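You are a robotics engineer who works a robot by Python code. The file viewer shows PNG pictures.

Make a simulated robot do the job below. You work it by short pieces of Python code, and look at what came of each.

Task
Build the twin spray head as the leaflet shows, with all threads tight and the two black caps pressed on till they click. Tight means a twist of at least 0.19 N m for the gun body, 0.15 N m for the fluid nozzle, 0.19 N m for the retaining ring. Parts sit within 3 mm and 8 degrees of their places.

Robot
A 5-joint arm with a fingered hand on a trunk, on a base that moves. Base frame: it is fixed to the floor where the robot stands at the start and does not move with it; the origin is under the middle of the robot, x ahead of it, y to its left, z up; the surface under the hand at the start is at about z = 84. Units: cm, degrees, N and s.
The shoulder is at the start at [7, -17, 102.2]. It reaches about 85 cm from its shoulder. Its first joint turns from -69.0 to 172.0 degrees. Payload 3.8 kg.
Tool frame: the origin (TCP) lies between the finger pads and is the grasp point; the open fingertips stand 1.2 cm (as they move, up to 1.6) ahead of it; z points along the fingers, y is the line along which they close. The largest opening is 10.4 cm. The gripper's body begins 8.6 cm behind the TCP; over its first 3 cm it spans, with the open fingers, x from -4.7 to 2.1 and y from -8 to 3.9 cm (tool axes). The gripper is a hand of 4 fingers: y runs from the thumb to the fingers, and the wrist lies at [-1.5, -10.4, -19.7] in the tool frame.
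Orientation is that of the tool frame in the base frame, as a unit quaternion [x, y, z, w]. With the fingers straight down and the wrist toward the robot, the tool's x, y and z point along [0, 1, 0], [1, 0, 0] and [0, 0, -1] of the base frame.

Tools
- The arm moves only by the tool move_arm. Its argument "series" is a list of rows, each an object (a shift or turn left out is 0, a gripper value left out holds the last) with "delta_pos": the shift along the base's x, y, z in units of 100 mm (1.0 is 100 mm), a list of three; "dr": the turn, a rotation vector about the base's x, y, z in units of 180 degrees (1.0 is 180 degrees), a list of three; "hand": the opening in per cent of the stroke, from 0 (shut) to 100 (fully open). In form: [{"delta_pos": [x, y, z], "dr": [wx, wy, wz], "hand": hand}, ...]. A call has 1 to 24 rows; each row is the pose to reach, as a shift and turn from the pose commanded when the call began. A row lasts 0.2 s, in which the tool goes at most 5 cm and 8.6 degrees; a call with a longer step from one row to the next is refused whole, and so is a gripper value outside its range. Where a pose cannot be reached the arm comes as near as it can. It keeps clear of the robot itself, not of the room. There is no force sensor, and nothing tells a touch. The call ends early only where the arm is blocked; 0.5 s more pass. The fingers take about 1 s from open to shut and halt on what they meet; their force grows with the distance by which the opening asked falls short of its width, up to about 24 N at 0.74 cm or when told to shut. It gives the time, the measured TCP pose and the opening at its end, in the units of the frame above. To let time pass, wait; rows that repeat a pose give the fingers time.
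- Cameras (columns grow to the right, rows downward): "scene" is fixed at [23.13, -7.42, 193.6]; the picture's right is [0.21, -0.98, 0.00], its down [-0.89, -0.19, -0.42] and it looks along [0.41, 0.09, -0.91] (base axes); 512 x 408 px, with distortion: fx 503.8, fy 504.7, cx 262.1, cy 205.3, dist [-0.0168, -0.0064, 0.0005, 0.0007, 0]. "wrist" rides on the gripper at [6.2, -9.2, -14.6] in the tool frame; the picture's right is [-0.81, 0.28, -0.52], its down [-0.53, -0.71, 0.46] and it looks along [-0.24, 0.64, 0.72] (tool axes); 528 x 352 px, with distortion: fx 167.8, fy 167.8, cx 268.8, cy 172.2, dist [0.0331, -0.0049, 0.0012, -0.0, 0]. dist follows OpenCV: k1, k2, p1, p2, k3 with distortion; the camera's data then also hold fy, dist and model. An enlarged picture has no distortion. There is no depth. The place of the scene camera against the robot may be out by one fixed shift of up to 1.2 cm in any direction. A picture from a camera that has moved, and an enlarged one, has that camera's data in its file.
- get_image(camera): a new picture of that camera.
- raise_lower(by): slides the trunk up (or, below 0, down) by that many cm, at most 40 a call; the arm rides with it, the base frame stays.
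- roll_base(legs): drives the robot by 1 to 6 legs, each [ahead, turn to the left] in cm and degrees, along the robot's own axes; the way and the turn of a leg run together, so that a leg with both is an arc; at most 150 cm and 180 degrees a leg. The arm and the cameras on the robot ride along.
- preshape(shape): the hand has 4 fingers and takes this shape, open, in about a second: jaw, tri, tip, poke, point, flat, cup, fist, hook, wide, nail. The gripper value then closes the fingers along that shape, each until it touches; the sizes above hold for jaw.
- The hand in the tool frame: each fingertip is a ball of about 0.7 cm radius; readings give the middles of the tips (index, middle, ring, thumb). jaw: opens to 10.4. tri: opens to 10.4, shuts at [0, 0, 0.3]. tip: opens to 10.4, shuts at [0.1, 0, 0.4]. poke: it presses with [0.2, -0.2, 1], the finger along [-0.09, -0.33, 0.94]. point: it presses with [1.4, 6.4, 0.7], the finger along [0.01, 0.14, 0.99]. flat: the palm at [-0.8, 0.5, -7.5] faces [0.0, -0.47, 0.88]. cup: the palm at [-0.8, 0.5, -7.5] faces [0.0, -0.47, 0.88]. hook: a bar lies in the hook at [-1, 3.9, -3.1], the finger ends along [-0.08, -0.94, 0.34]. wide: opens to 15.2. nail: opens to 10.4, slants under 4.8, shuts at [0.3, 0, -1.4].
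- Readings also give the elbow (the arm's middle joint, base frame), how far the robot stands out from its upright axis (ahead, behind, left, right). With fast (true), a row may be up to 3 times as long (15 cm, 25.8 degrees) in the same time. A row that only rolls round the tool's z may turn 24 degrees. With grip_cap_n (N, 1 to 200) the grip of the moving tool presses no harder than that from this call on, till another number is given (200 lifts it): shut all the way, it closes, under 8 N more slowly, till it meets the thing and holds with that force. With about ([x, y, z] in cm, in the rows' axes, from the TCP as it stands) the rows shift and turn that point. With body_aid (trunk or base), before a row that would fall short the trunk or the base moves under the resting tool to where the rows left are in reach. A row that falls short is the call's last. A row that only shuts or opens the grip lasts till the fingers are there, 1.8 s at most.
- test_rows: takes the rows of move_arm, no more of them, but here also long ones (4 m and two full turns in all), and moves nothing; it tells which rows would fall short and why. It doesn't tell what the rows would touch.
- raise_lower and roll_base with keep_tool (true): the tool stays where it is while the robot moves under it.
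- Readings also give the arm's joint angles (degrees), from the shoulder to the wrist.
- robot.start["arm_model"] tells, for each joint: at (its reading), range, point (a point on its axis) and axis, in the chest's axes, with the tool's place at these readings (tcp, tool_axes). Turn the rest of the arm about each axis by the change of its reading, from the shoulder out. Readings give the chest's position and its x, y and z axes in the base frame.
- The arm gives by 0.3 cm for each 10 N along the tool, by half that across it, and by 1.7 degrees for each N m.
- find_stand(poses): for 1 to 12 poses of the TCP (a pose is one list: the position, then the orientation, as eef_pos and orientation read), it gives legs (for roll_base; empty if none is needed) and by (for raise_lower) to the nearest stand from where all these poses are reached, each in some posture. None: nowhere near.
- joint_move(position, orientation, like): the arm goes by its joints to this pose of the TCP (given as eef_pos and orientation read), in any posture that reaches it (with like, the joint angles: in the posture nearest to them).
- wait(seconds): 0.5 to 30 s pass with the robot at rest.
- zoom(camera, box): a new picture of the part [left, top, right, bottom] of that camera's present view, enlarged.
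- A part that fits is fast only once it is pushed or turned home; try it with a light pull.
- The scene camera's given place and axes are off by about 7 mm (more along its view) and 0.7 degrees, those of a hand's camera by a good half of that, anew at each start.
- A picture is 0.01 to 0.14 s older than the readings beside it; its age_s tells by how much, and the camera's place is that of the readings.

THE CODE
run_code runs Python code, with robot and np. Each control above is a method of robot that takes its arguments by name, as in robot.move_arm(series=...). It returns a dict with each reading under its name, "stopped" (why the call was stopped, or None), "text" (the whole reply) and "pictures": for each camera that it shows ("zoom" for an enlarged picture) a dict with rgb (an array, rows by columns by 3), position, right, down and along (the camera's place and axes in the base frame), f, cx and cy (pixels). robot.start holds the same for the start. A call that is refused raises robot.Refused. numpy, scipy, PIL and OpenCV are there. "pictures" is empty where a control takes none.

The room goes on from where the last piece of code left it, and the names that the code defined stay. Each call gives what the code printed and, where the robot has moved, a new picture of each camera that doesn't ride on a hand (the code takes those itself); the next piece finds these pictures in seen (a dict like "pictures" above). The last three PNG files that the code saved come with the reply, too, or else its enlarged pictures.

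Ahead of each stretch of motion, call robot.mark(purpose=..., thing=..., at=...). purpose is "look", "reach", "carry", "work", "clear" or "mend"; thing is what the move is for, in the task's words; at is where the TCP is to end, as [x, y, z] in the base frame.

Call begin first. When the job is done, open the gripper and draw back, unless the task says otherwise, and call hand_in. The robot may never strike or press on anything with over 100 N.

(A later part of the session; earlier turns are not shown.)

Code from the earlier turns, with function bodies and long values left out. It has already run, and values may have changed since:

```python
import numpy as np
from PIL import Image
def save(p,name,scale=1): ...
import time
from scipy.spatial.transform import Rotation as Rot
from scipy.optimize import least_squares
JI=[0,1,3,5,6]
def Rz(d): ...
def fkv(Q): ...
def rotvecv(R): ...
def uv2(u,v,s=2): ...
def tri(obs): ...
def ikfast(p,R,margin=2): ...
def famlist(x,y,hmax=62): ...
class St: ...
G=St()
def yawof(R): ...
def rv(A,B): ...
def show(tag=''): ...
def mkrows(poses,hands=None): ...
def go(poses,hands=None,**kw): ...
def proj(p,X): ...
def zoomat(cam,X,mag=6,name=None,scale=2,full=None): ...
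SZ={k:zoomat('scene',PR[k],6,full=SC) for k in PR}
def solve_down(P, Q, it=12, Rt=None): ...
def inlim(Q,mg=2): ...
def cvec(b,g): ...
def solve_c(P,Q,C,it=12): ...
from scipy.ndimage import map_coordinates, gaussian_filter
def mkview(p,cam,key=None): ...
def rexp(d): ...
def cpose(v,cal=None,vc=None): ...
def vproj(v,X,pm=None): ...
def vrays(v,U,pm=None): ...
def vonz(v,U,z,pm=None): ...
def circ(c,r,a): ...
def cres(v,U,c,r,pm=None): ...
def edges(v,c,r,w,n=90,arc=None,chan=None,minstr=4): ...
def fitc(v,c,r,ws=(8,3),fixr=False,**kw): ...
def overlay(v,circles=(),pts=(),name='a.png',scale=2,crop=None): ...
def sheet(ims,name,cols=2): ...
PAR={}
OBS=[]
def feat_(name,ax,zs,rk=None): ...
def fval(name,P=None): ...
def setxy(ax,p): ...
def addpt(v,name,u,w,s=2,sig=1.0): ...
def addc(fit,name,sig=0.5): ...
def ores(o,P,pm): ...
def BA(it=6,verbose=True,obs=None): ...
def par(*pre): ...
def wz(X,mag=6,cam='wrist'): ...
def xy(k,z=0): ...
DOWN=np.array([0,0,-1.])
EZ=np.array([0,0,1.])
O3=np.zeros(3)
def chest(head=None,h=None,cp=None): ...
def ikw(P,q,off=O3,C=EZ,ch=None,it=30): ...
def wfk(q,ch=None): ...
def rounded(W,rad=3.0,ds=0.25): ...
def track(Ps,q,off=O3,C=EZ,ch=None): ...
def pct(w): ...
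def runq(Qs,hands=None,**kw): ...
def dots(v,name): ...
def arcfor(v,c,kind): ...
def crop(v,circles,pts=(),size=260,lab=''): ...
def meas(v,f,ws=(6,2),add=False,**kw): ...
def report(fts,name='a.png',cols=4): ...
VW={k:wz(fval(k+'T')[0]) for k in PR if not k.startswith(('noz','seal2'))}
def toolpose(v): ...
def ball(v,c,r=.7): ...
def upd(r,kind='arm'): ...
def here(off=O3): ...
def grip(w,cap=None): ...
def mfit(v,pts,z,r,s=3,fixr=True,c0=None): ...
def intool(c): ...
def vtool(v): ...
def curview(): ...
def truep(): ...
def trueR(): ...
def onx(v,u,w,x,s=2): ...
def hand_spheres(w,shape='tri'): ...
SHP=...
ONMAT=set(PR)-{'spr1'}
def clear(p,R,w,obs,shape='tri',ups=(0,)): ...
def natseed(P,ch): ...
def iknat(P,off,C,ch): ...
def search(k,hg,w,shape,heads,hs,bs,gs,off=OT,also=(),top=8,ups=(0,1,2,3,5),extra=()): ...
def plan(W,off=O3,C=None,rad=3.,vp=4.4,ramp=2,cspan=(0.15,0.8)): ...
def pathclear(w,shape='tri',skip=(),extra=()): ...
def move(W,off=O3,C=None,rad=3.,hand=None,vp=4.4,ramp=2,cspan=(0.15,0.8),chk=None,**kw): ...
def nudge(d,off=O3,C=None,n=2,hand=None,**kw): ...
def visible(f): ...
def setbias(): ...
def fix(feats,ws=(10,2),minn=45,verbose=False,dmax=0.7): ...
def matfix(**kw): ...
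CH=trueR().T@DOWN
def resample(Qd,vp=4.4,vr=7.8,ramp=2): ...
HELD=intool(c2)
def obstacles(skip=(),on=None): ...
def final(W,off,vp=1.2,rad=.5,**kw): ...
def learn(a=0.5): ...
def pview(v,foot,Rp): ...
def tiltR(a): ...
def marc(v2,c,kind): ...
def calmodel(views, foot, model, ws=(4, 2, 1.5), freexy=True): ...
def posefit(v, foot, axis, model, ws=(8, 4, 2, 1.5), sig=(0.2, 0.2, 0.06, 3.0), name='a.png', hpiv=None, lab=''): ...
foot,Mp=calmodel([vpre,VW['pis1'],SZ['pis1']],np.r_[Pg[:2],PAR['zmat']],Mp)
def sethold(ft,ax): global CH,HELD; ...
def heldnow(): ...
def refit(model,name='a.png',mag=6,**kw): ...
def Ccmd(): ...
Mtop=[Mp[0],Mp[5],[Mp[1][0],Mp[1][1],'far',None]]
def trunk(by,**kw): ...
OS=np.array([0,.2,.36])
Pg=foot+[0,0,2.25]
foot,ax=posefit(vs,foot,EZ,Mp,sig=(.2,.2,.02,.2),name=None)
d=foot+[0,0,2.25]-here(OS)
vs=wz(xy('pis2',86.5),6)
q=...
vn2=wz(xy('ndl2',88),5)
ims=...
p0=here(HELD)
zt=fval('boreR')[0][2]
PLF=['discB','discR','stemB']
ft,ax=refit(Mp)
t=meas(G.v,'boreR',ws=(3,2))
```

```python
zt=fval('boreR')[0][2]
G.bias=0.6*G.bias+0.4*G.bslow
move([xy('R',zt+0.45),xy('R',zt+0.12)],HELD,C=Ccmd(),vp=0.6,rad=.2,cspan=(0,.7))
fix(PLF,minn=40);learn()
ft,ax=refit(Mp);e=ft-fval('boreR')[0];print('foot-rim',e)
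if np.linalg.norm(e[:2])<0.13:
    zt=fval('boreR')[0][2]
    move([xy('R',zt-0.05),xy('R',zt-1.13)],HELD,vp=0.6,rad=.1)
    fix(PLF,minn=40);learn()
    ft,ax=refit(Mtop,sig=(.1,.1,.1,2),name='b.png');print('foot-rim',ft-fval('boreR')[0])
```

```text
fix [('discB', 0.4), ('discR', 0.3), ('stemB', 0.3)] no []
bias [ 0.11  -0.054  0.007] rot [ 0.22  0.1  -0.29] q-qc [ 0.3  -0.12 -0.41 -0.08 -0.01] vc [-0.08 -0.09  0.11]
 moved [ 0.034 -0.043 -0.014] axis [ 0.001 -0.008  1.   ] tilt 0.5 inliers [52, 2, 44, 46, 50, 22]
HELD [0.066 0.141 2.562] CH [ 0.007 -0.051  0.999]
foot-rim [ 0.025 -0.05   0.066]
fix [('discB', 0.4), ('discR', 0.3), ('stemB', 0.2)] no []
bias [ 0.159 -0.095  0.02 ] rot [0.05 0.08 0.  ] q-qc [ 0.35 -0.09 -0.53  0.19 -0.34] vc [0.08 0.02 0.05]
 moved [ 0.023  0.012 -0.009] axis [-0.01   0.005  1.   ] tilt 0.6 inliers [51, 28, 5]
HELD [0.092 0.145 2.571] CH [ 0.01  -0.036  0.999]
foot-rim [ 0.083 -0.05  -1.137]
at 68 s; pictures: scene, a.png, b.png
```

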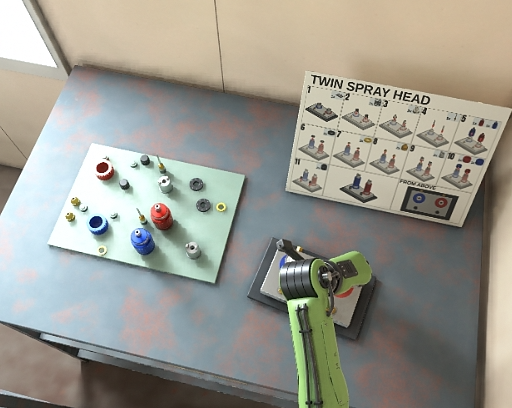

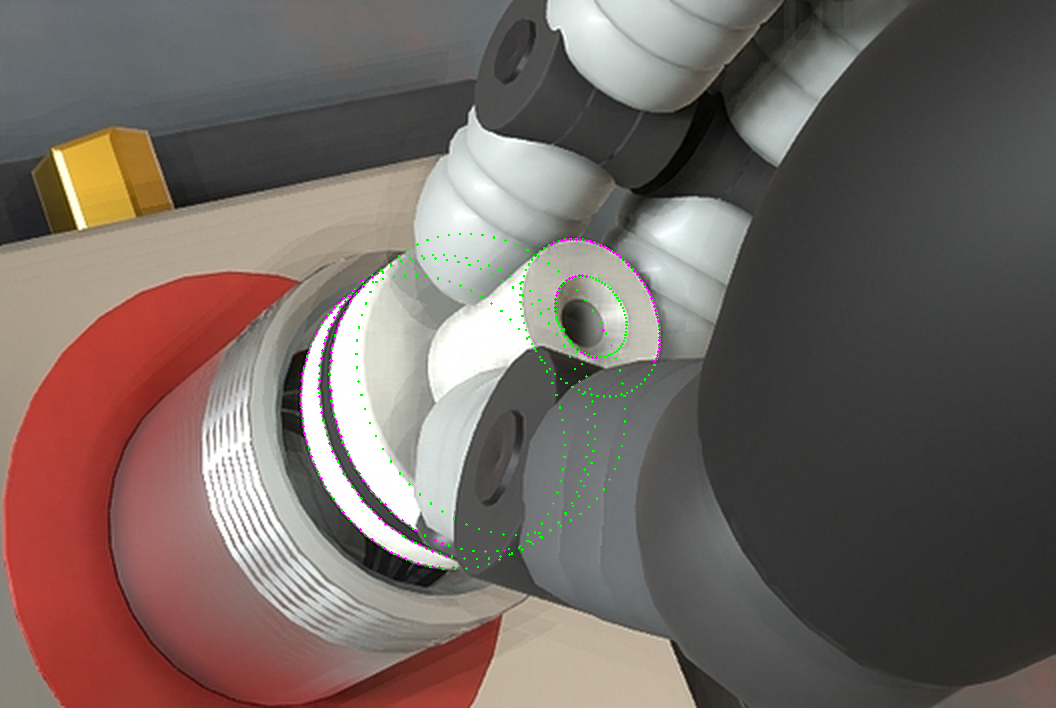

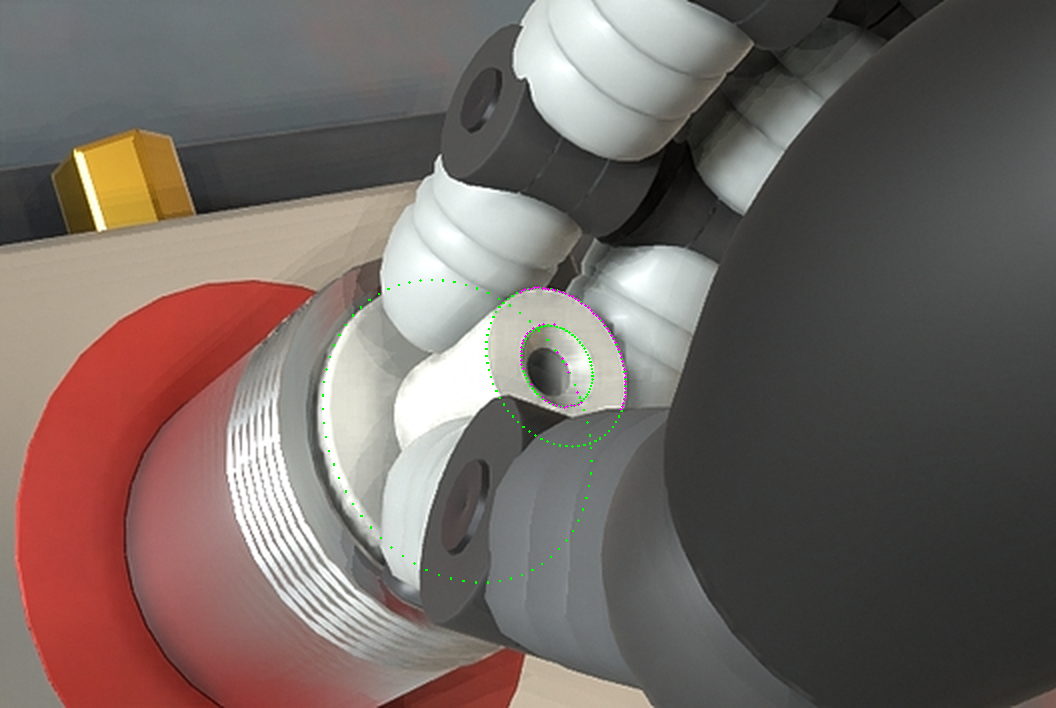

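```python
robot.mark(purpose='clear',thing='second piston',at=list(G.p+[0,0,4]))
grip(pct(2.2));fix(PLF,minn=40)
vs=wz(xy('R',91.5),6)
ft,ax=posefit(vs,xy('R',fval('boreR')[0][2]-1.19),EZ,Mtop,sig=(.04,.04,.3,1.));print('seat',ft-fval('boreR')[0])
t0=time.time()
print('ndl2');search('ndl2',2.55,2.0,'tri',[G.head],[118,122,126],(0,4,8),(-10,-5,0,5,10),top=5)
search('ndl2',2.55,2.0,'tri',[30,40,50,60],[132],(0,4),(-5,0,5),top=6)
print('ndl1 tri');search('ndl1',2.6,1.9,'tri',[G.head,25,40,55,65],[132],(-5,0,5),(-10,0,10,20),top=8)
print('ndl1 tip');search('ndl1',2.6,1.9,'tip',[G.head,25,40,55,65],[132],(-10,0,10),(0,10,20,30,40),top=10)
print('ndl1 shaft');search('ndl1',5.8,1.3,'tip',[G.head,25,40,55,65],[132],(0,),(-10,0,10,20),top=8);print(time.time()-t0)
```

```text
opening 2.11 [[0.9, 1.78, 0.39], [-0.85, 1.83, 0.38], [-2.5, -0.62, -5.64], [-0.04, -1.9, 0.33]]
fix [('discB', 0.3), ('discR', 0.3), ('stemB', 0.2)] no []
bias [ 0.141 -0.112  0.034] rot [0.01 0.07 0.07] q-qc [ 0.35 -0.09 -0.43  0.19 -0.34] vc [0.06 0.02 0.05]
 moved [0.013 0.008 0.048] axis [ 0.002 -0.004  1.   ] tilt 0.2 inliers [59, 27, 27]
seat [ 0.013  0.008 -1.142]
ndl2
0.02 air2 13.2 118 0 0 24 [] [ 70.  -8.  23. -56.  -5.]
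0.03 air2 13.2 118 0 -5 17 [] [ 68.  -7.  27. -57.   4.]
0.03 air2 13.2 118 0 5 31 [] [ 70.  -8.  22. -55. -13.]
0.06 air2 13.2 118 0 -10 11 [] [ 65.  -7.  32. -59.  11.]
0.06 air2 13.2 122 0 -10 10 [] [ 66.  -7.  20. -49.  12.]
1.5 air2 60 132 0 0 -26 [] [ 26.  39.  57. -76.  71.]
1.53 air2 60 132 0 -5 -34 [] [ 25.  39.  59. -77.  80.]
1.22 air2 60 132 0 5 -18 [] [ 27.  39.  57. -74.  60.]
0.93 air2 50 132 4 0 -11 [] [ 36.  30.  52. -68.  47.]
1.89 air2 60 132 4 0 -36 [] [ 32.  39.  50. -79.  75.]
0.81 air2 50 132 0 -5 -13 [] [ 30.  30.  59. -66.  54.]
ndl1 tri
-0.01 bodyB 13.2 132 5 10 54 [] [ 34. -14.  65. -68. -39.]
-0.34 bodyB 55 132 0 10 9 [] [  6.  33.  98. -83.  45.]
-0.29 bodyB 25 132 5 10 44 [] [ 28.  -2.  77. -72. -22.]
-0.42 bodyB 40 132 5 10 29 [] [ 19.  15.  89. -78.   7.]
-0.54 bodyB 13.2 132 0 10 49 [] [ 30. -14.  69. -64. -36.]
-0.61 bodyR 13.2 132 5 0 37 [] [ 35. -12.  63. -69. -19.]
-0.38 bodyB 13.2 132 5 20 67 [] [ 31. -15.  69. -65. -56.]
-0.53 bodyR 55 132 5 10 0 [] [ 11.  31.  92. -92.  50.]
ndl1 tip
0.25 bodyR 13.2 132 10 10 60 [] [ 38. -14.  59. -71. -44.]
0.12 bodyB 25 132 10 10 48 [] [ 31.  -2.  73. -76. -25.]
-0.06 bodyB 40 132 10 10 28 [] [ 23.  14.  85. -83.   7.]
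-0.2 bodyR 13.2 132 10 0 40 [] [ 40. -12.  56. -71. -21.]
0.02 bodyB 55 132 10 20 22 [] [ 12.  30.  91. -90.  25.]
-0.34 bodyB 55 132 0 10 9 [] [  6.  33.  98. -83.  45.]
-0.02 bodyR 13.2 132 10 20 75 [] [ 33. -15.  66. -69. -62.]
-0.18 bodyB 25 132 10 20 65 [] [ 28.  -3.  78. -72. -44.]
-0.54 bodyB 13.2 132 0 10 49 [] [ 30. -14.  69. -64. -36.]
-0.71 bodyB 25 132 0 10 41 [] [ 25.  -2.  81. -68. -19.]
ndl1 shaft
0.76 bodyB 13.2 132 0 0 35 [] [ 32. -13.  73. -71. -18.]
0.84 bodyB 55 132 0 10 5 [] [  8.  34. 101. -91.  47.]
0.77 bodyR 13.2 132 0 10 49 [] [ 31. -14.  74. -70. -36.]
0.62 bodyB 25 132 0 0 26 [] [ 26.  -1.  85. -75.  -1.]
0.6 bodyB 40 132 0 0 12 [] [ 17.  17.  96. -81.  27.]
0.7 bodyB 25 132 0 10 41 [] [ 26.  -2.  86. -74. -19.]
0.67 bodyR 25 132 0 20 54 [] [ 24.  -3.  88. -70. -35.]
0.55 bodyB 40 132 0 10 28 [] [ 18.  16.  96. -79.   9.]
0.9017283916473389
at 70 s; pictures: scene, a.png
```

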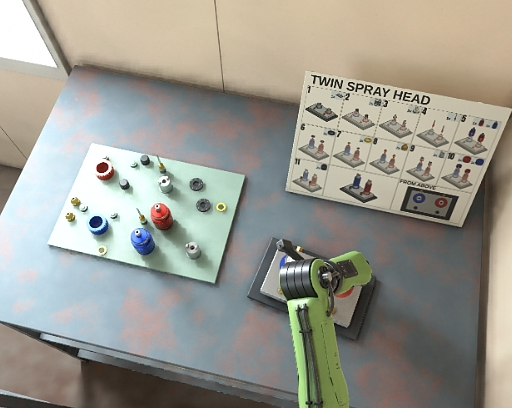

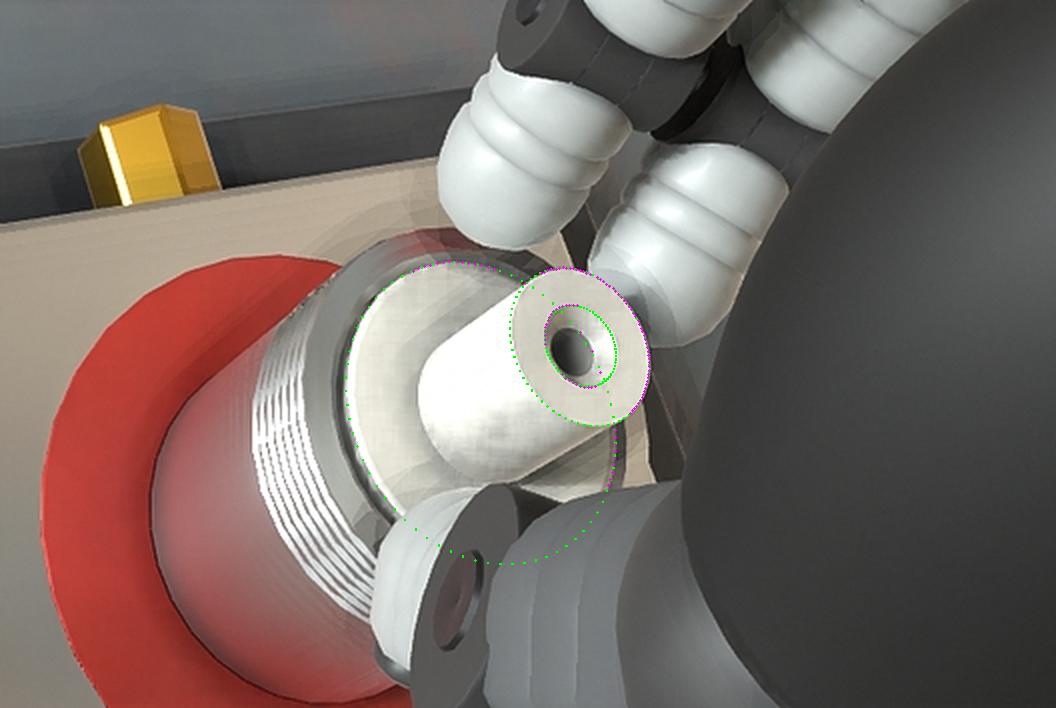

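```python
fix(['stemR'],minn=40,ws=(4,2))
def gunobs(hB,hR,r=2.4): return [('gunB',PAR['B.x'],PAR['B.y'],r,hB),('gunR',PAR['R.x'],PAR['R.y'],r,hR)]
ON=np.array([.1,0,.38]);Pg=xy('ndl1',PAR['zmat']+5.8)
robot.mark(purpose='reach',thing='first needle',at=list(Pg))
p0=here(ON)
move([p0+[0,0,3.6],Pg+[0,0,6]],ON,EZ,rad=[2.5],chk=(2.2,'tri',(),gunobs(91,0)));show()
upd(robot.preshape(shape='tip'));print(G.st['fingertips'])
matfix()
Mn=[[3.0,.6,'far',None],[1.8,.6,'near',None],[1.35,.79,'near',None]]
vs=wz(xy('ndl1',88),5);overlay(vs,[(xy('ndl1',PAR['zmat']+h),r) for h,r in((0,.79),(1.35,.79),(1.8,.6),(3.,.6),(7.9,.1))],name='a.png');save(G.full,'b.png',2)
```

```text
fix [('discB', 0.3), ('discR', 0.3), ('stemB', 0.2)] no ['stemR']
bias [ 0.141 -0.112  0.034] rot [0.01 0.07 0.07] q-qc [ 0.35 -0.09 -0.43  0.19 -0.34] vc [0.06 0.02 0.05]
path clearance (2.4179754572781436, 'bodyR')
 t=73.3 p=[64.03 30.01 96.67] yaw=36.8 z=[ 0.  0. -1.] open=2.16 q=[ 35.6 -13.8  79.5 -80.4 -18.9] chest=[  1.122  16.626 131.972] head=13.21 | meas-fk [-0.097  0.055 -0.027] [0.05 0.03 0.14] | meas-cmd [ 0.13   0.106 -0.205] [-0.    0.    0.06]
[[0.1, 5.81, 0.2], [-0.94, -0.51, -4.28], [-2.5, -0.63, -5.51], [0.09, -5.92, 0.19]]
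fix [('disc1D', 0.4), ('seal1O', 0.2), ('seal2O', 0.2), ('bodyBH', 0.1), ('ringRI', 0.2), ('ringBI', 0.2), ('cap1C', 0.3)] no []
bias [ 0.207  0.067 -0.117] rot [-0.04 -0.03 -0.13] q-qc [ 0.28  0.1  -0.86  0.62  0.09] vc [ 0.06 -0.07  0.  ]
at 78 s; pictures: scene, a.png, b.png
```

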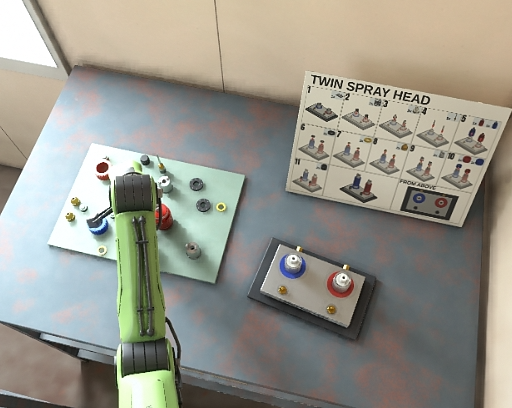

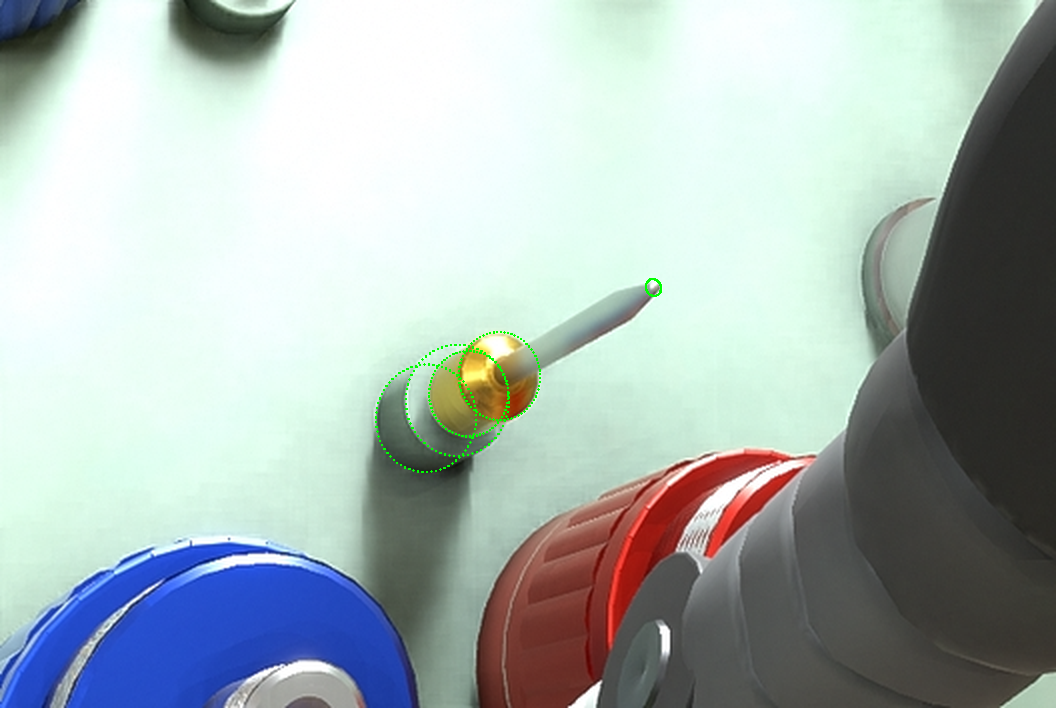

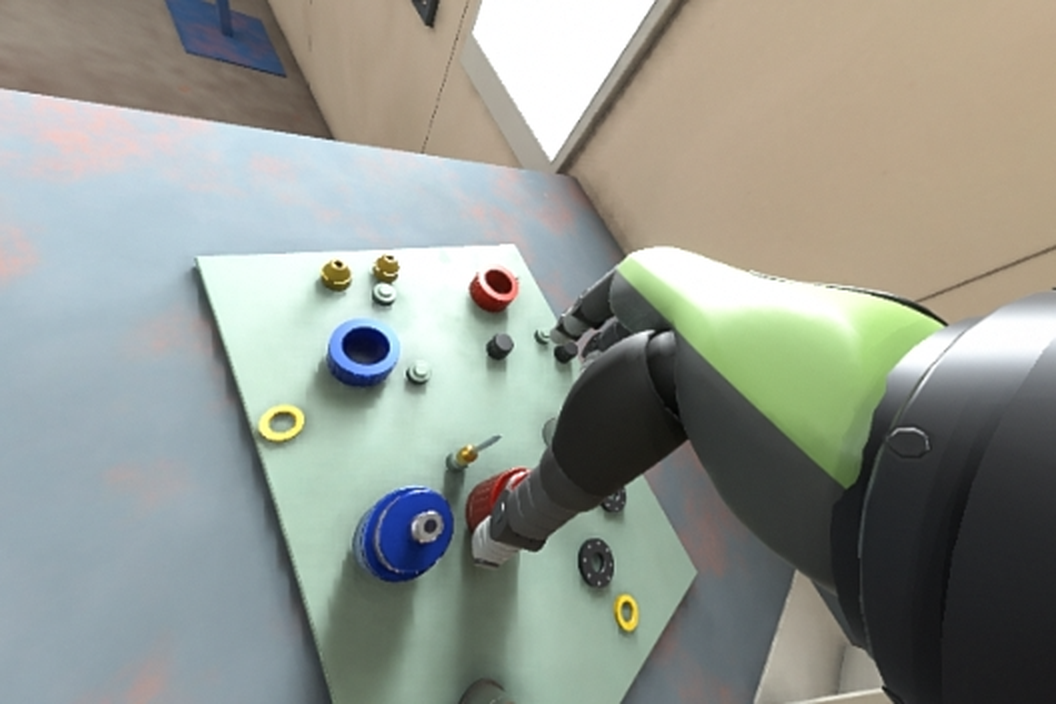

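```python
def upd(r,kind='arm'):
    G.st=r; G.log.append({k:v for k,v in r.items() if k not in('pictures','text')})
    G.p=np.array(r['eef_pos']);G.R=Rot.from_quat(r['orientation']).as_matrix()
    G.q=np.array(r['joint angles'])[JI];cp=r['chest position'];ax=r['chest axes']
    if kind=='base': G.bs=[]
    if kind=='trunk': G.hs=[]
    G.bs.append((cp[0],cp[1],np.degrees(np.arctan2(ax[0][1],ax[0][0]))));G.hs.append(cp[2])
    b=np.mean(G.bs[-6:],0);G.cp=np.array([b[0],b[1],np.mean(G.hs[-10:])]);G.head=b[2];G.cR=Rz(G.head)
    if r.get('stopped'): print('STOPPED',r['stopped'])
    return r
print(np.array(G.bs).round(2)[::3].tolist())
addpt(vs,'ndl1T',655,287);BA(2,False);setbias()
foot,Mn=calmodel([vs,VW['ndl1'],SZ['ndl1']],xy('ndl1',PAR['zmat']),Mn);print(foot,xy('ndl1'),Mn)
def profile(P,fr,off,hands,C=None,**kw):
    C=G.cmd[1].T@DOWN if C is None else C
    p0=here(off);Ps=[p0+(P-p0)*np.array([min(1,f*1.6),min(1,f*1.6),f])-G.bias for f in fr]
    G.dense=track(Ps,G.qc,off,C);return runq(G.dense,hands,**kw)
Pg=xy('ndl1',PAR['zmat']+5.8);G.bias=np.array([.15,-.02,0.])
fr=[.02,.06,.12,.2,.3,.45,.62,.78,.9,.97,1]
profile(Pg,fr,ON,[pct(1.4)]*len(fr));show();print(G.st['fingertips'])
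matfix();G.bslow=G.bias.copy();print('off',here(ON)-xy('ndl1',PAR['zmat']+5.8))
vs=wz(xy('ndl1',89.5),6);overlay(vs,[(xy('ndl1',PAR['zmat']+h),r) for h,r in((1.8,.6),(3.,.6),(5.8,.2),(7.9,.1))],[ball(vs,truep()+trueR()@np.array(t)) for t in G.st['fingertips']],name='a.png')
```

```text
[[1.2, 16.69, 13.14], [1.2, 16.68, 13.21], [1.19, 16.67, 13.21], [1.2, 16.68, 13.21], [1.19, 16.65, 13.21], [1.01, 16.67, 13.21], [1.11, 16.53, 13.21], [1.12, 16.54, 13.21], [1.05, 16.61, 13.21], [1.05, 16.59, 13.21], [1.03, 16.6, 13.21]]
bias [ 0.207  0.067 -0.117] rot [-0.04 -0.03 -0.13] q-qc [ 0.28  0.1  -0.86  0.62  0.09] vc [ 0.06 -0.07  0.  ]
[63.955 29.869 84.728] [63.963 29.87   0.   ] [[np.float64(2.959), np.float64(0.59), 'far', None], [np.float64(1.728), np.float64(0.584), 'near', None], [np.float64(1.36), np.float64(0.799), 'near', None]]
 t=82.9 p=[63.95 29.89 90.86] yaw=35.5 z=[ 0.003 -0.004 -1.   ] open=1.17 q=[ 32.3 -13.1  73.3 -70.9 -18.8] chest=[  1.045  16.6   131.961] head=13.21 | meas-fk [0.09  0.055 0.005] [-0.03 -0.21 -0.04] | meas-cmd [ 0.079  0.081 -0.048] [-0.21 -0.15  0.2 ]
[[0.05, 1.38, 0.37], [-0.81, -0.3, -4.72], [-2.5, -0.63, -5.51], [0.05, -1.51, 0.28]]
fix [('disc1D', 0.4), ('seal1O', 0.2), ('seal2O', 0.2), ('bodyBH', 0.2), ('ringBI', 0.1)] no []
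bias [0.068 0.035 0.048] rot [-0.19 -0.04  0.18] q-qc [ 0.25 -0.   -0.46  0.06 -0.2 ] vc [0.09 0.04 0.  ]
off [-0.075  0.071  0.044]
at 83 s; pictures: scene, a.png
```

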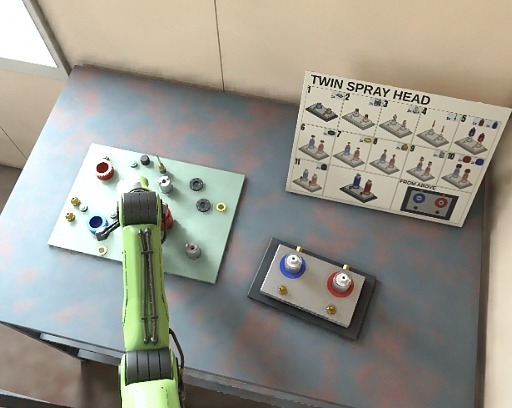

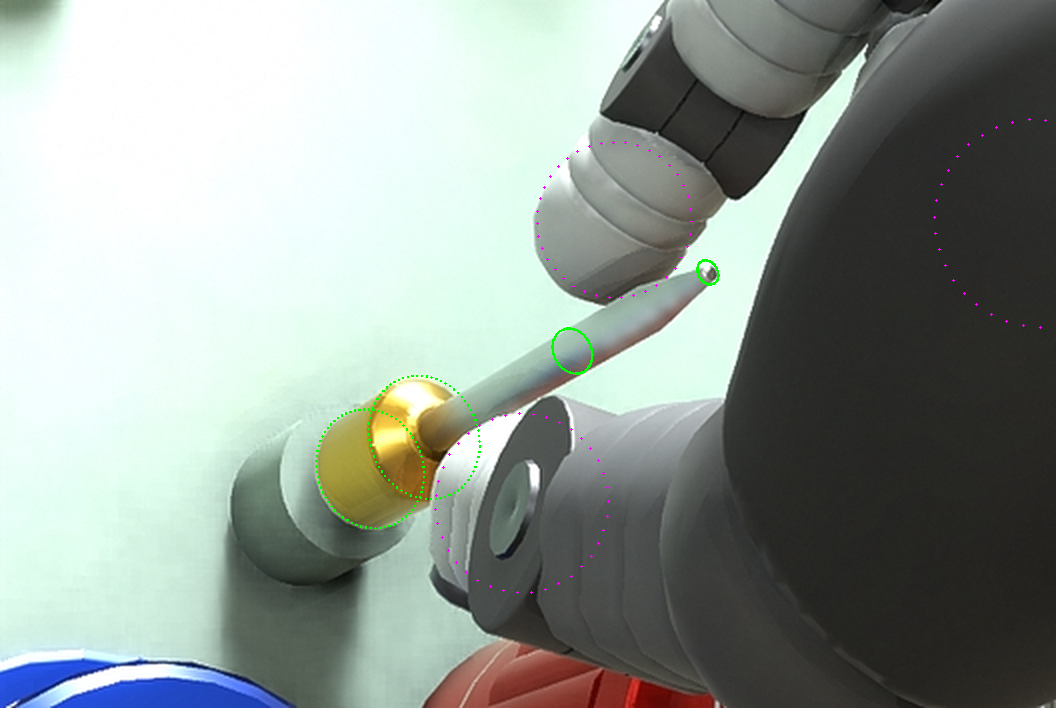

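```python
grip(0,7);matfix()
vs=wz(xy('ndl1',89.5),6);overlay(vs,[(xy('ndl1',PAR['zmat']+h),r) for h,r in((1.73,.59),(2.96,.59),(5.8,.2),(7.9,.1))],name='a.png')
```

```text
opening 0.12 [[0.13, 0.72, 0.41], [-0.83, -0.25, -5.1], [-2.48, -0.54, -5.94], [0.06, -0.69, 0.26]]
fix [('seal1O', 0.2), ('bodyBH', 0.2), ('ringBI', 0.2)] no ['disc1D', 'seal2O']
bias [0.062 0.033 0.033] rot [-0.18 -0.06  0.17] q-qc [ 0.25 -0.   -0.46  0.06 -0.2 ] vc [0.09 0.03 0.  ]
at 84 s; pictures: scene, a.png
```

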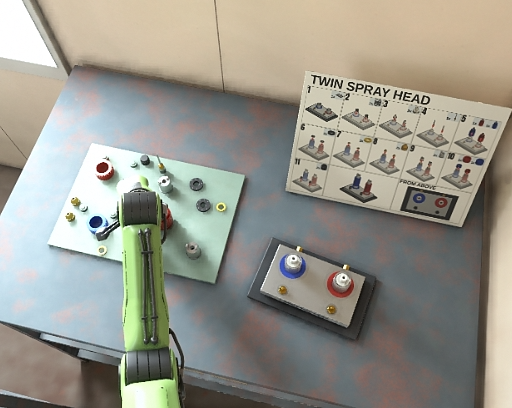

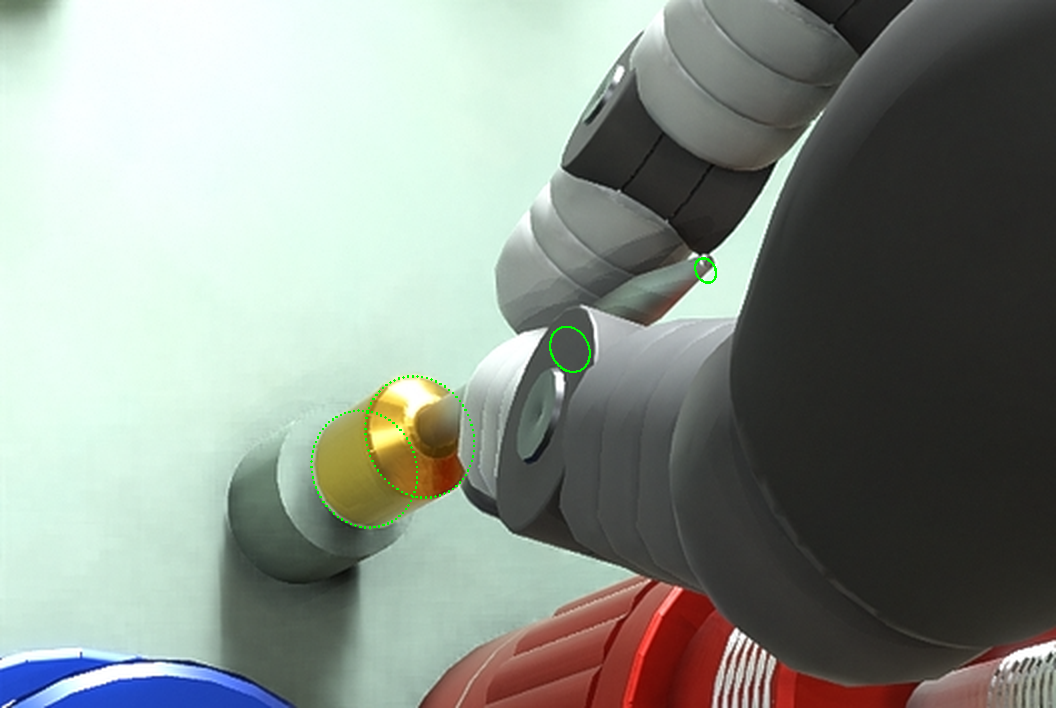

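```python
def resample(Qd,vp=4.4,vr=7.8,ramp=2,slow0=None,slow1=None):
    p,R,_,_=fkv(Qd)
    dl=np.linalg.norm(np.diff(p,axis=0),axis=1);l=np.cumsum(dl);v=np.full(len(dl),float(vp))
    if slow0: v=np.minimum(v,slow0[1]+np.maximum(0,l-slow0[0])*0.9)
    if slow1: v=np.minimum(v,slow1[1]+np.maximum(0,l[-1]-l-slow1[0])*0.9)
    dr=np.degrees(np.linalg.norm(rotvecv(R[1:]@R[:-1].transpose(0,2,1)),axis=1))/vr
    s=np.r_[0,np.cumsum(np.maximum(dl/v,dr))];L=s[-1]
    r0=1 if slow0 else ramp;r1=0 if slow1 else ramp
    n=2
    while True:
        k=np.arange(1,n+1);w=np.minimum(np.minimum(1,k/(r0+1)),np.minimum(1,((n+1-k)/(r1+2))**1.7))
        if w.sum()>=L: break
        n+=1
    ss=np.cumsum(w)/w.sum()*L
    return np.stack([np.interp(ss,s,Qd[:,j]) for j in range(5)],1)
def move(W,off=O3,C=None,rad=3.,hand=None,vp=4.4,ramp=2,cspan=(0.15,0.8),chk=None,slow0=None,slow1=None,dry=False,**kw):
    plan(W,off,C,rad,vp,ramp,cspan);Qs=resample(G.dense,vp=vp,ramp=ramp,slow0=slow0,slow1=slow1)
    if len(Qs)>24: print('rows',len(Qs))
    if chk:
        c=pathclear(*chk);print('path clearance',c)
        if c[0]<0.15 and not dry: raise RuntimeError('too close')
    if dry: return Qs
    hs=None if hand is None else (hand if np.ndim(hand) else [hand]*len(Qs))
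    if hs is not None and len(hs)<len(Qs): hs=list(hs)+[hs[-1]]*(len(Qs)-len(hs))
    return runq(Qs,hs,**kw)
sethold(xy('ndl1',PAR['zmat']),EZ);ONMAT.discard('ndl1')
feat_('hold1','ndl1',['zmat'],None)
HOLDERS=[('holder',PAR['ndl1.x'],PAR['ndl1.y'],.8,PAR['zmat']+1.4)]
robot.mark(purpose='carry',thing='first needle',at=list(xy('B',97)))
p0=here(HELD);zt=fval('stemB')[0][2]
move([p0+[0,0,9.8],xy('B',zt+2.1),xy('B',zt+0.5)],HELD,EZ,rad=[2.5,1.2],slow0=(1.6,.6),chk=(.3,'tip'));show()
fix(['discB','discR','seal1O','disc1D'],minn=40)
ft,ax=heldnow();vs=wz(ft+ax*3.5,6)
overlay(vs,[fval('stemB')]+[(ft+ax*h,r) for h,r in((0,.2),(1.73,.59),(2.96,.59),(7.9,.1))],name='a.png')
```

```text
HELD [0.01  0.019 6.204] CH [0.003 0.001 1.   ]
path clearance (0.9917258488695906, 'bodyB')
 t=88.1 p=[59.44 -6.08 98.9 ] yaw=-33.5 z=[ 0.  0. -1.] open=0.04 q=[  17.8   26.3  110.6 -101.9   44.5] chest=[  1.047  16.602 131.96 ] head=13.21 | meas-fk [-0.031 -0.043  0.127] [ 0.    0.14 -0.08] | meas-cmd [-0.038 -0.124  0.102] [ 0.    0.   -0.25]
fix [('discB', 0.3), ('discR', 0.2), ('seal1O', 0.1)] no ['disc1D']
bias [ 0.038 -0.059  0.013] rot [-0.02 -0.12 -0.26] q-qc [-0.14  0.12  0.05  0.13  0.26] vc [-0.02 -0.    0.11]
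at 88 s; pictures: scene, a.png
```

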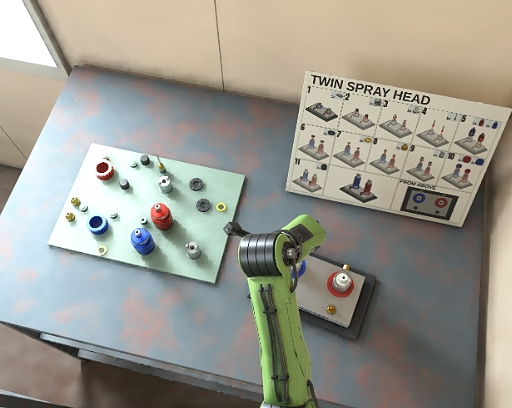

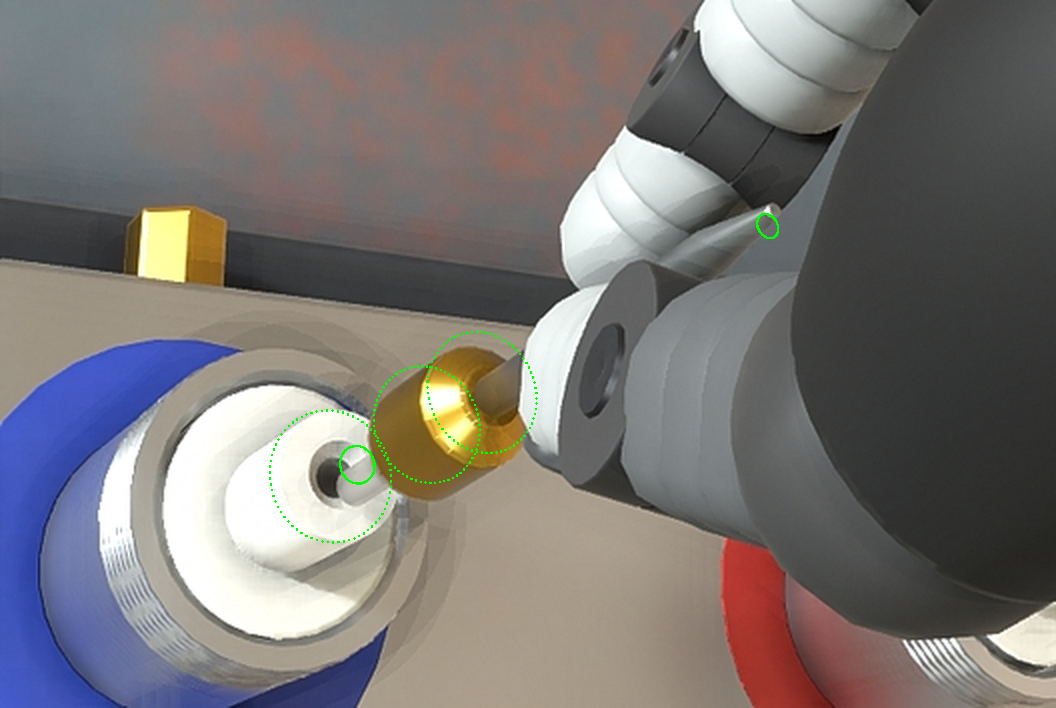

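```python
def posefit(v,foot,axis,model,ws=(8,4,2,1.5),sig=(.2,.2,.06,3.),name='a.png',hpiv=None,lab='',pts=(),draw=()):
    foot=np.array(foot,float);R=tiltR(axis);hp=np.mean([m[0] for m in model]) if hpiv is None else hpiv;piv=foot+R@[0,0,hp]
    def pose(x):
        Rn=rexp([x[3],x[4],0])@R;return piv+x[:3]-Rn@[0,0,hp],Rn
    x=np.zeros(5);S=np.array([sig[0],sig[1],sig[2],sig[3],sig[3]])
    def fp(x):
        v2=pview(v,*pose(x));return np.concatenate([(vproj(v2,[0,0,h])[0]-uv2(*u))/0.5 for h,u in pts]) if pts else np.zeros(0)
    if pts: x=least_squares(lambda x:np.r_[fp(x),x/S],x,x_scale=[.1,.1,.1,3,3]).x
    for w in ws:
        v2=pview(v,*pose(x))
        E=[edges(v2,np.array([0,0,m[0]]),m[1],w,60,marc(v2,np.array([0,0,m[0]]),m[2]),m[3]) for m in model]
        def f(x):
            v2=pview(v,*pose(x));return np.concatenate([cres(v2,e,np.array([0,0,m[0]]),m[1]) for e,m in zip(E,model) if len(e)>2])
        fs=max(0.4,w/5)
        x=least_squares(lambda x:np.r_[(lambda r:np.sign(r)*np.sqrt(np.log1p((r/fs)**2)))(f(x))*0.5,fp(x),x/S],x,x_scale=[.1,.1,.1,3,3]).x
    ft,Rn=pose(x);v2=pview(v,ft,Rn);inl=[e[abs(cres(v2,e,np.array([0,0,m[0]]),m[1]))<0.8] if len(e)>2 else e[:0] for e,m in zip(E,model)]
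    print(lab,'moved',(ft-foot).round(3),'piv',x[:3].round(3),'axis',Rn[:,2].round(3),'tilt %.1f'%np.degrees(np.arccos(Rn[2,2])),'inliers',[len(e) for e in inl],(fp(x)/2).round(1))
    G.im=overlay(v2,[(np.array([0,0,m[0]]),m[1]) for m in list(model)+list(draw)],[e for e in inl if len(e)],name)
    return ft,Rn[:,2]
Mc=Mn[:2]
ft,ax=posefit(vs,ft,ax,Mc,sig=(.05,.05,.05,4),hpiv=5.8,pts=[(PAR['hndl'],(772,208))],draw=[(0,.2),(.3,.2),(7.9,.1)])
t=meas(vs,'stemB',ws=(3,2));print(t['d'],t['n'],t['dr'])
G.im.crop((260,300,600,560)).resize((1020,780),Image.LANCZOS).save('b.png')
```

```text
moved [-0.263  0.141 -0.02 ] piv [ 0.029 -0.012 -0.028] axis [ 0.046 -0.028  0.999] tilt 3.1 inliers [29, 46] [-0.1  0.2]
[ 0.002 -0.095] 49 0.0007206116245664917
at 88 s; pictures: a.png, b.png
```

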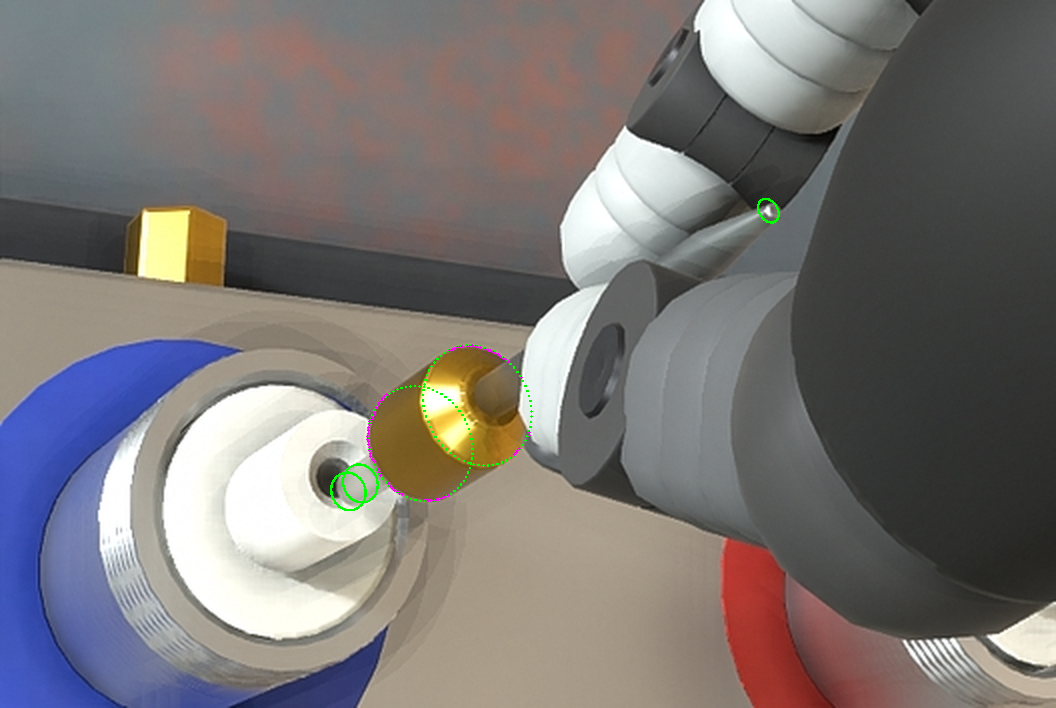

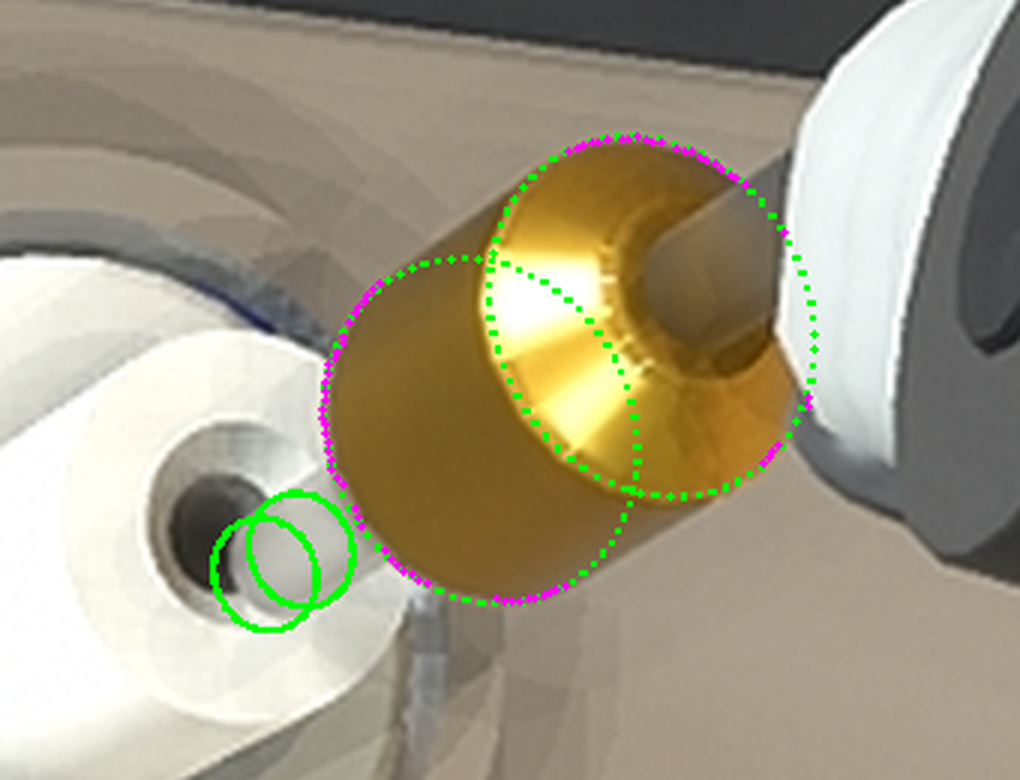

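```python
sethold(ft,ax)
vb=wz(xy('B',91),6)
f2,a2=posefit(vb,xy('B',fval('boreB')[0][2]-1.19),EZ,Mtop,sig=(.05,.05,.15,1.),name='b.png',ws=(5,2,1.5));print('seat',f2-fval('boreB')[0])
TG=f2+a2*Mp[0][0];print('hole',TG,fval('stemB')[0])
for f in('discB',):
    t=meas(wz(fval(f)[0],5),f,ws=(3,2));print(t['d'],t['dr'],t['n'])
```

```text
HELD [-0.018 -0.278  6.223] CH [-0.003 -0.056  0.998]
 moved [-0.044  0.026  0.009] piv [-0.044  0.024  0.009] axis [-0.    -0.001  1.   ] tilt 0.0 inliers [35, 38, 40] []
seat [-0.044  0.026 -1.181]
hole [59.513 -5.899 92.39 ] [59.557 -5.923 92.133]
[0. 0.] -0.0034234640051549192 71
at 88 s; pictures: b.png
```

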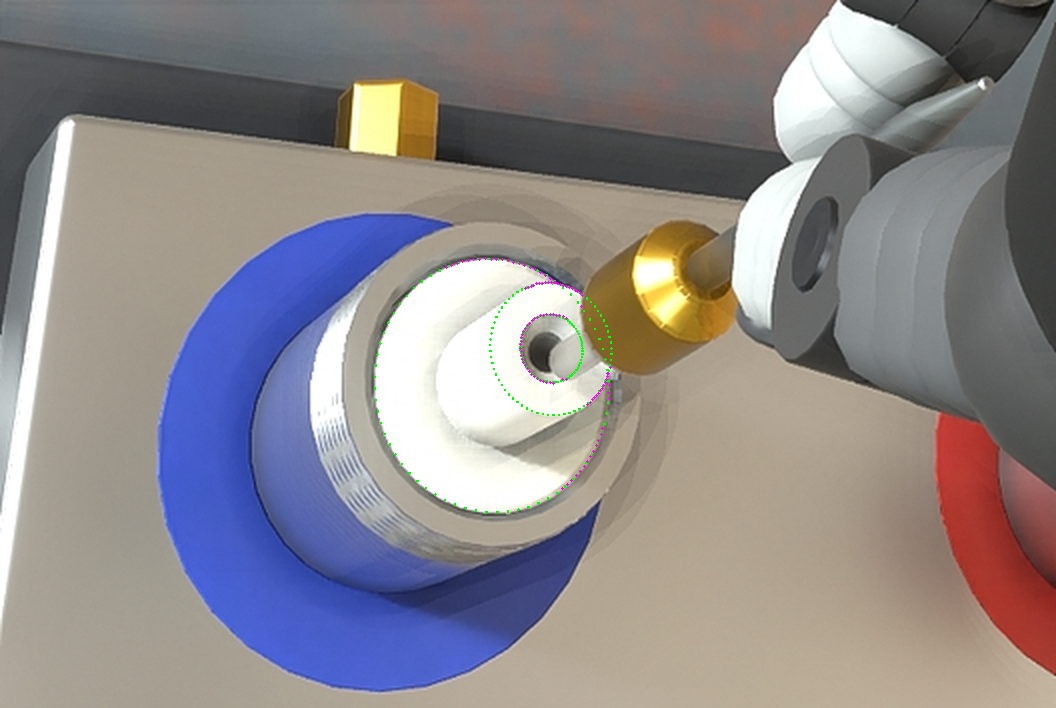

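```python
OBS[:]=[o for o in OBS if not o['f'].startswith('stem')];PAR['hstem']=4.96;BA(3);par('z','B','R','hso');setbias()
f2,a2=posefit(vb,xy('B',fval('boreB')[0][2]-1.19),EZ,Mtop,sig=(.04,.04,.1,1.),name=None,ws=(5,2,1.5));TG=f2+a2*Mp[0][0]
ft,ax=heldnow();print('now',ft-TG)
move([TG+[0,0,0.0]],HELD,C=Ccmd(),vp=0.25,cspan=(0,.9))
def lookneedle(side,tip=None):
    global TG
    fix(['discB','discR','seal1O'] if side=='B' else ['discB','discR'],minn=40)
    vb=wz(xy(side,91),6)
    f2,a2=posefit(vb,xy(side,fval('boreB')[0][2]-1.18),EZ,Mtop,sig=(.04,.04,.05,1.),name=None,ws=(5,2,1.5),lab='piston');TG=f2+a2*Mp[0][0]
    ft,ax=heldnow();v=wz(ft+ax*3.5,6);G.v=v
    # the tip is the bright spot near its predicted place
    u=vproj(v,ft+ax*PAR['hndl'])[0];g=gaussian_filter(v['rgb'].astype(float).mean(2),1.0);g=g-gaussian_filter(g,3);x0,y0=int(u[0]),int(u[1]);w=g[y0-9:y0+10,x0-9:x0+10];j,i=np.unravel_index(w.argmax(),w.shape)
    tp=tip or ((x0-9+i+.5)*2-.5,(y0-9+j+.5)*2-.5)
    ft,ax=posefit(v,ft,ax,Mc,sig=(.04,.04,.06,3),hpiv=5.8,pts=[(PAR['hndl'],tp)],draw=[(.2,.2),(7.9,.1)],lab='needle');sethold(ft,ax)
    print('foot-hole',ft-TG);return ft,ax
lookneedle('B');
```

```text
scene [-1.057 -0.198  1.239  0.528  0.28   0.226] +- [0.1  0.1  0.12 0.04 0.05 0.06]
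wrist [ 0.062 -0.09   0.923 -0.359 -0.072 -0.257] +- [0.07 0.06 0.1  0.04 0.03 0.05]
bad [('c1', 'start', 1.4), ('bodyRT', 'start', 1.4), ('pis1T', 'start', 1.6), ('seal1T', 5, 1.4), ('spr2T', 6, 1.6)] median 0.25
B.x=59.555(0.04) B.y=-5.942(0.05) R.x=57.498(0.04) R.y=-16.746(0.05) hsock=3.286(0.01) zblack=85.089(0.18) zmat=84.719(0.16) zplate=87.393(0.13) ztable=83.000(0.00)
bias [ 0.04  -0.062  0.014] rot [-0.01 -0.12 -0.27] q-qc [-0.14  0.12  0.05  0.13  0.26] vc [-0.02 -0.    0.11]
 moved [-0.043  0.02  -0.002] piv [-0.044  0.02  -0.002] axis [-0.001  0.     1.   ] tilt 0.0 inliers [35, 38, 40] []
now [-0.222  0.041  0.236]
fix [('discB', 0.2), ('discR', 0.2), ('seal1O', 0.1)] no []
bias [ 0.072 -0.033  0.047] rot [-0.06  0.03 -0.02] q-qc [-0.07  0.08 -0.01  0.14 -0.02] vc [ 0.04 -0.03 -0.07]
piston moved [-0.035  0.014 -0.003] piv [-0.038  0.016 -0.003] axis [-0.001  0.001  1.   ] tilt 0.1 inliers [29, 42, 36] []
needle moved [-0.001 -0.038 -0.031] piv [-0.018  0.014 -0.031] axis [-0.    0.01  1.  ] tilt 0.6 inliers [28, 53] [ 0.  -0.1]
HELD [-0.052 -0.262  6.255] CH [-0.009 -0.049  0.999]
foot-hole [ 0.017 -0.013  0.004]
at 89 s; pictures: scene, a.png
```

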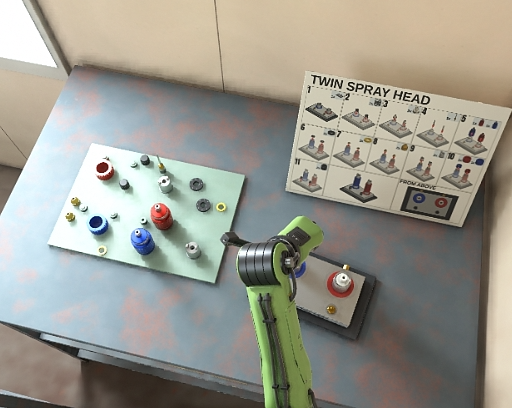

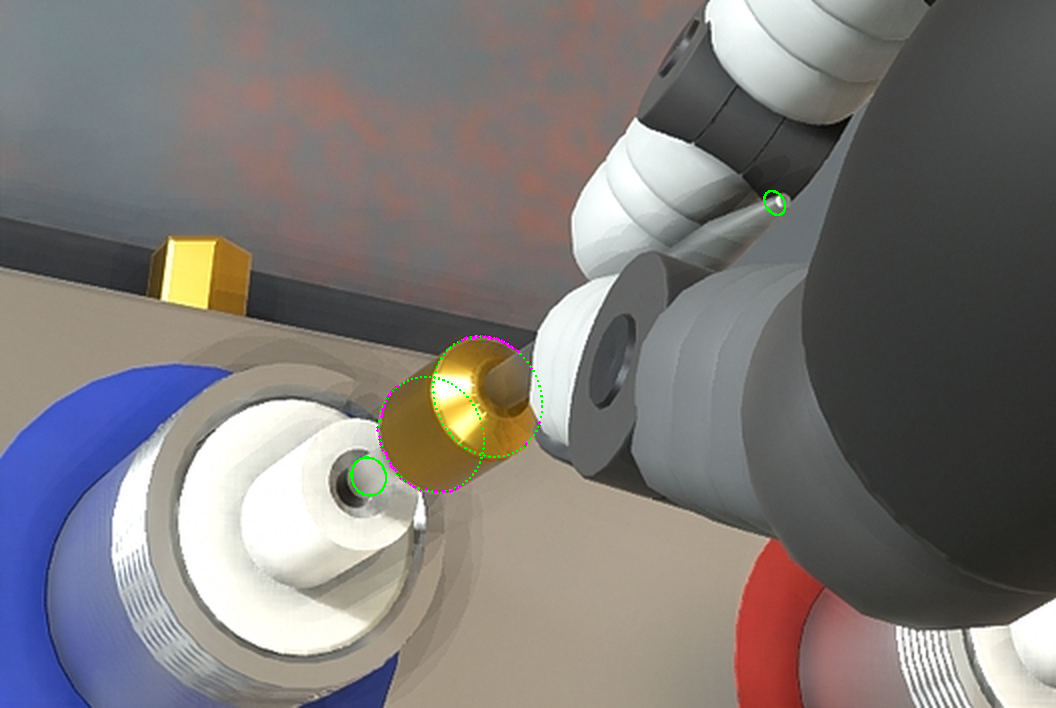

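```python
move([TG+[0,0,-1.55]],HELD,vp=0.5)
lookneedle('B');
```

```text
fix [('discB', 0.3), ('discR', 0.3), ('seal1O', 0.1)] no []
bias [ 0.144 -0.019 -0.044] rot [-0.1   0.05 -0.02] q-qc [ 0.11 -0.05 -0.38  0.28 -0.12] vc [ 0.02 -0.05 -0.04]
piston moved [-0.043  0.022 -0.015] piv [-0.03   0.009 -0.015] axis [ 0.006 -0.006  1.   ] tilt 0.5 inliers [26, 5, 34] []
needle moved [-0.021 -0.08  -0.012] piv [ 0.021 -0.002 -0.014] axis [0.007 0.024 1.   ] tilt 1.4 inliers [7, 59] [-0.   0.1]
HELD [-0.132 -0.243  6.268] CH [-0.024 -0.049  0.999]
foot-hole [ 0.03  -0.068 -1.637]
at 91 s; pictures: scene, a.png
```

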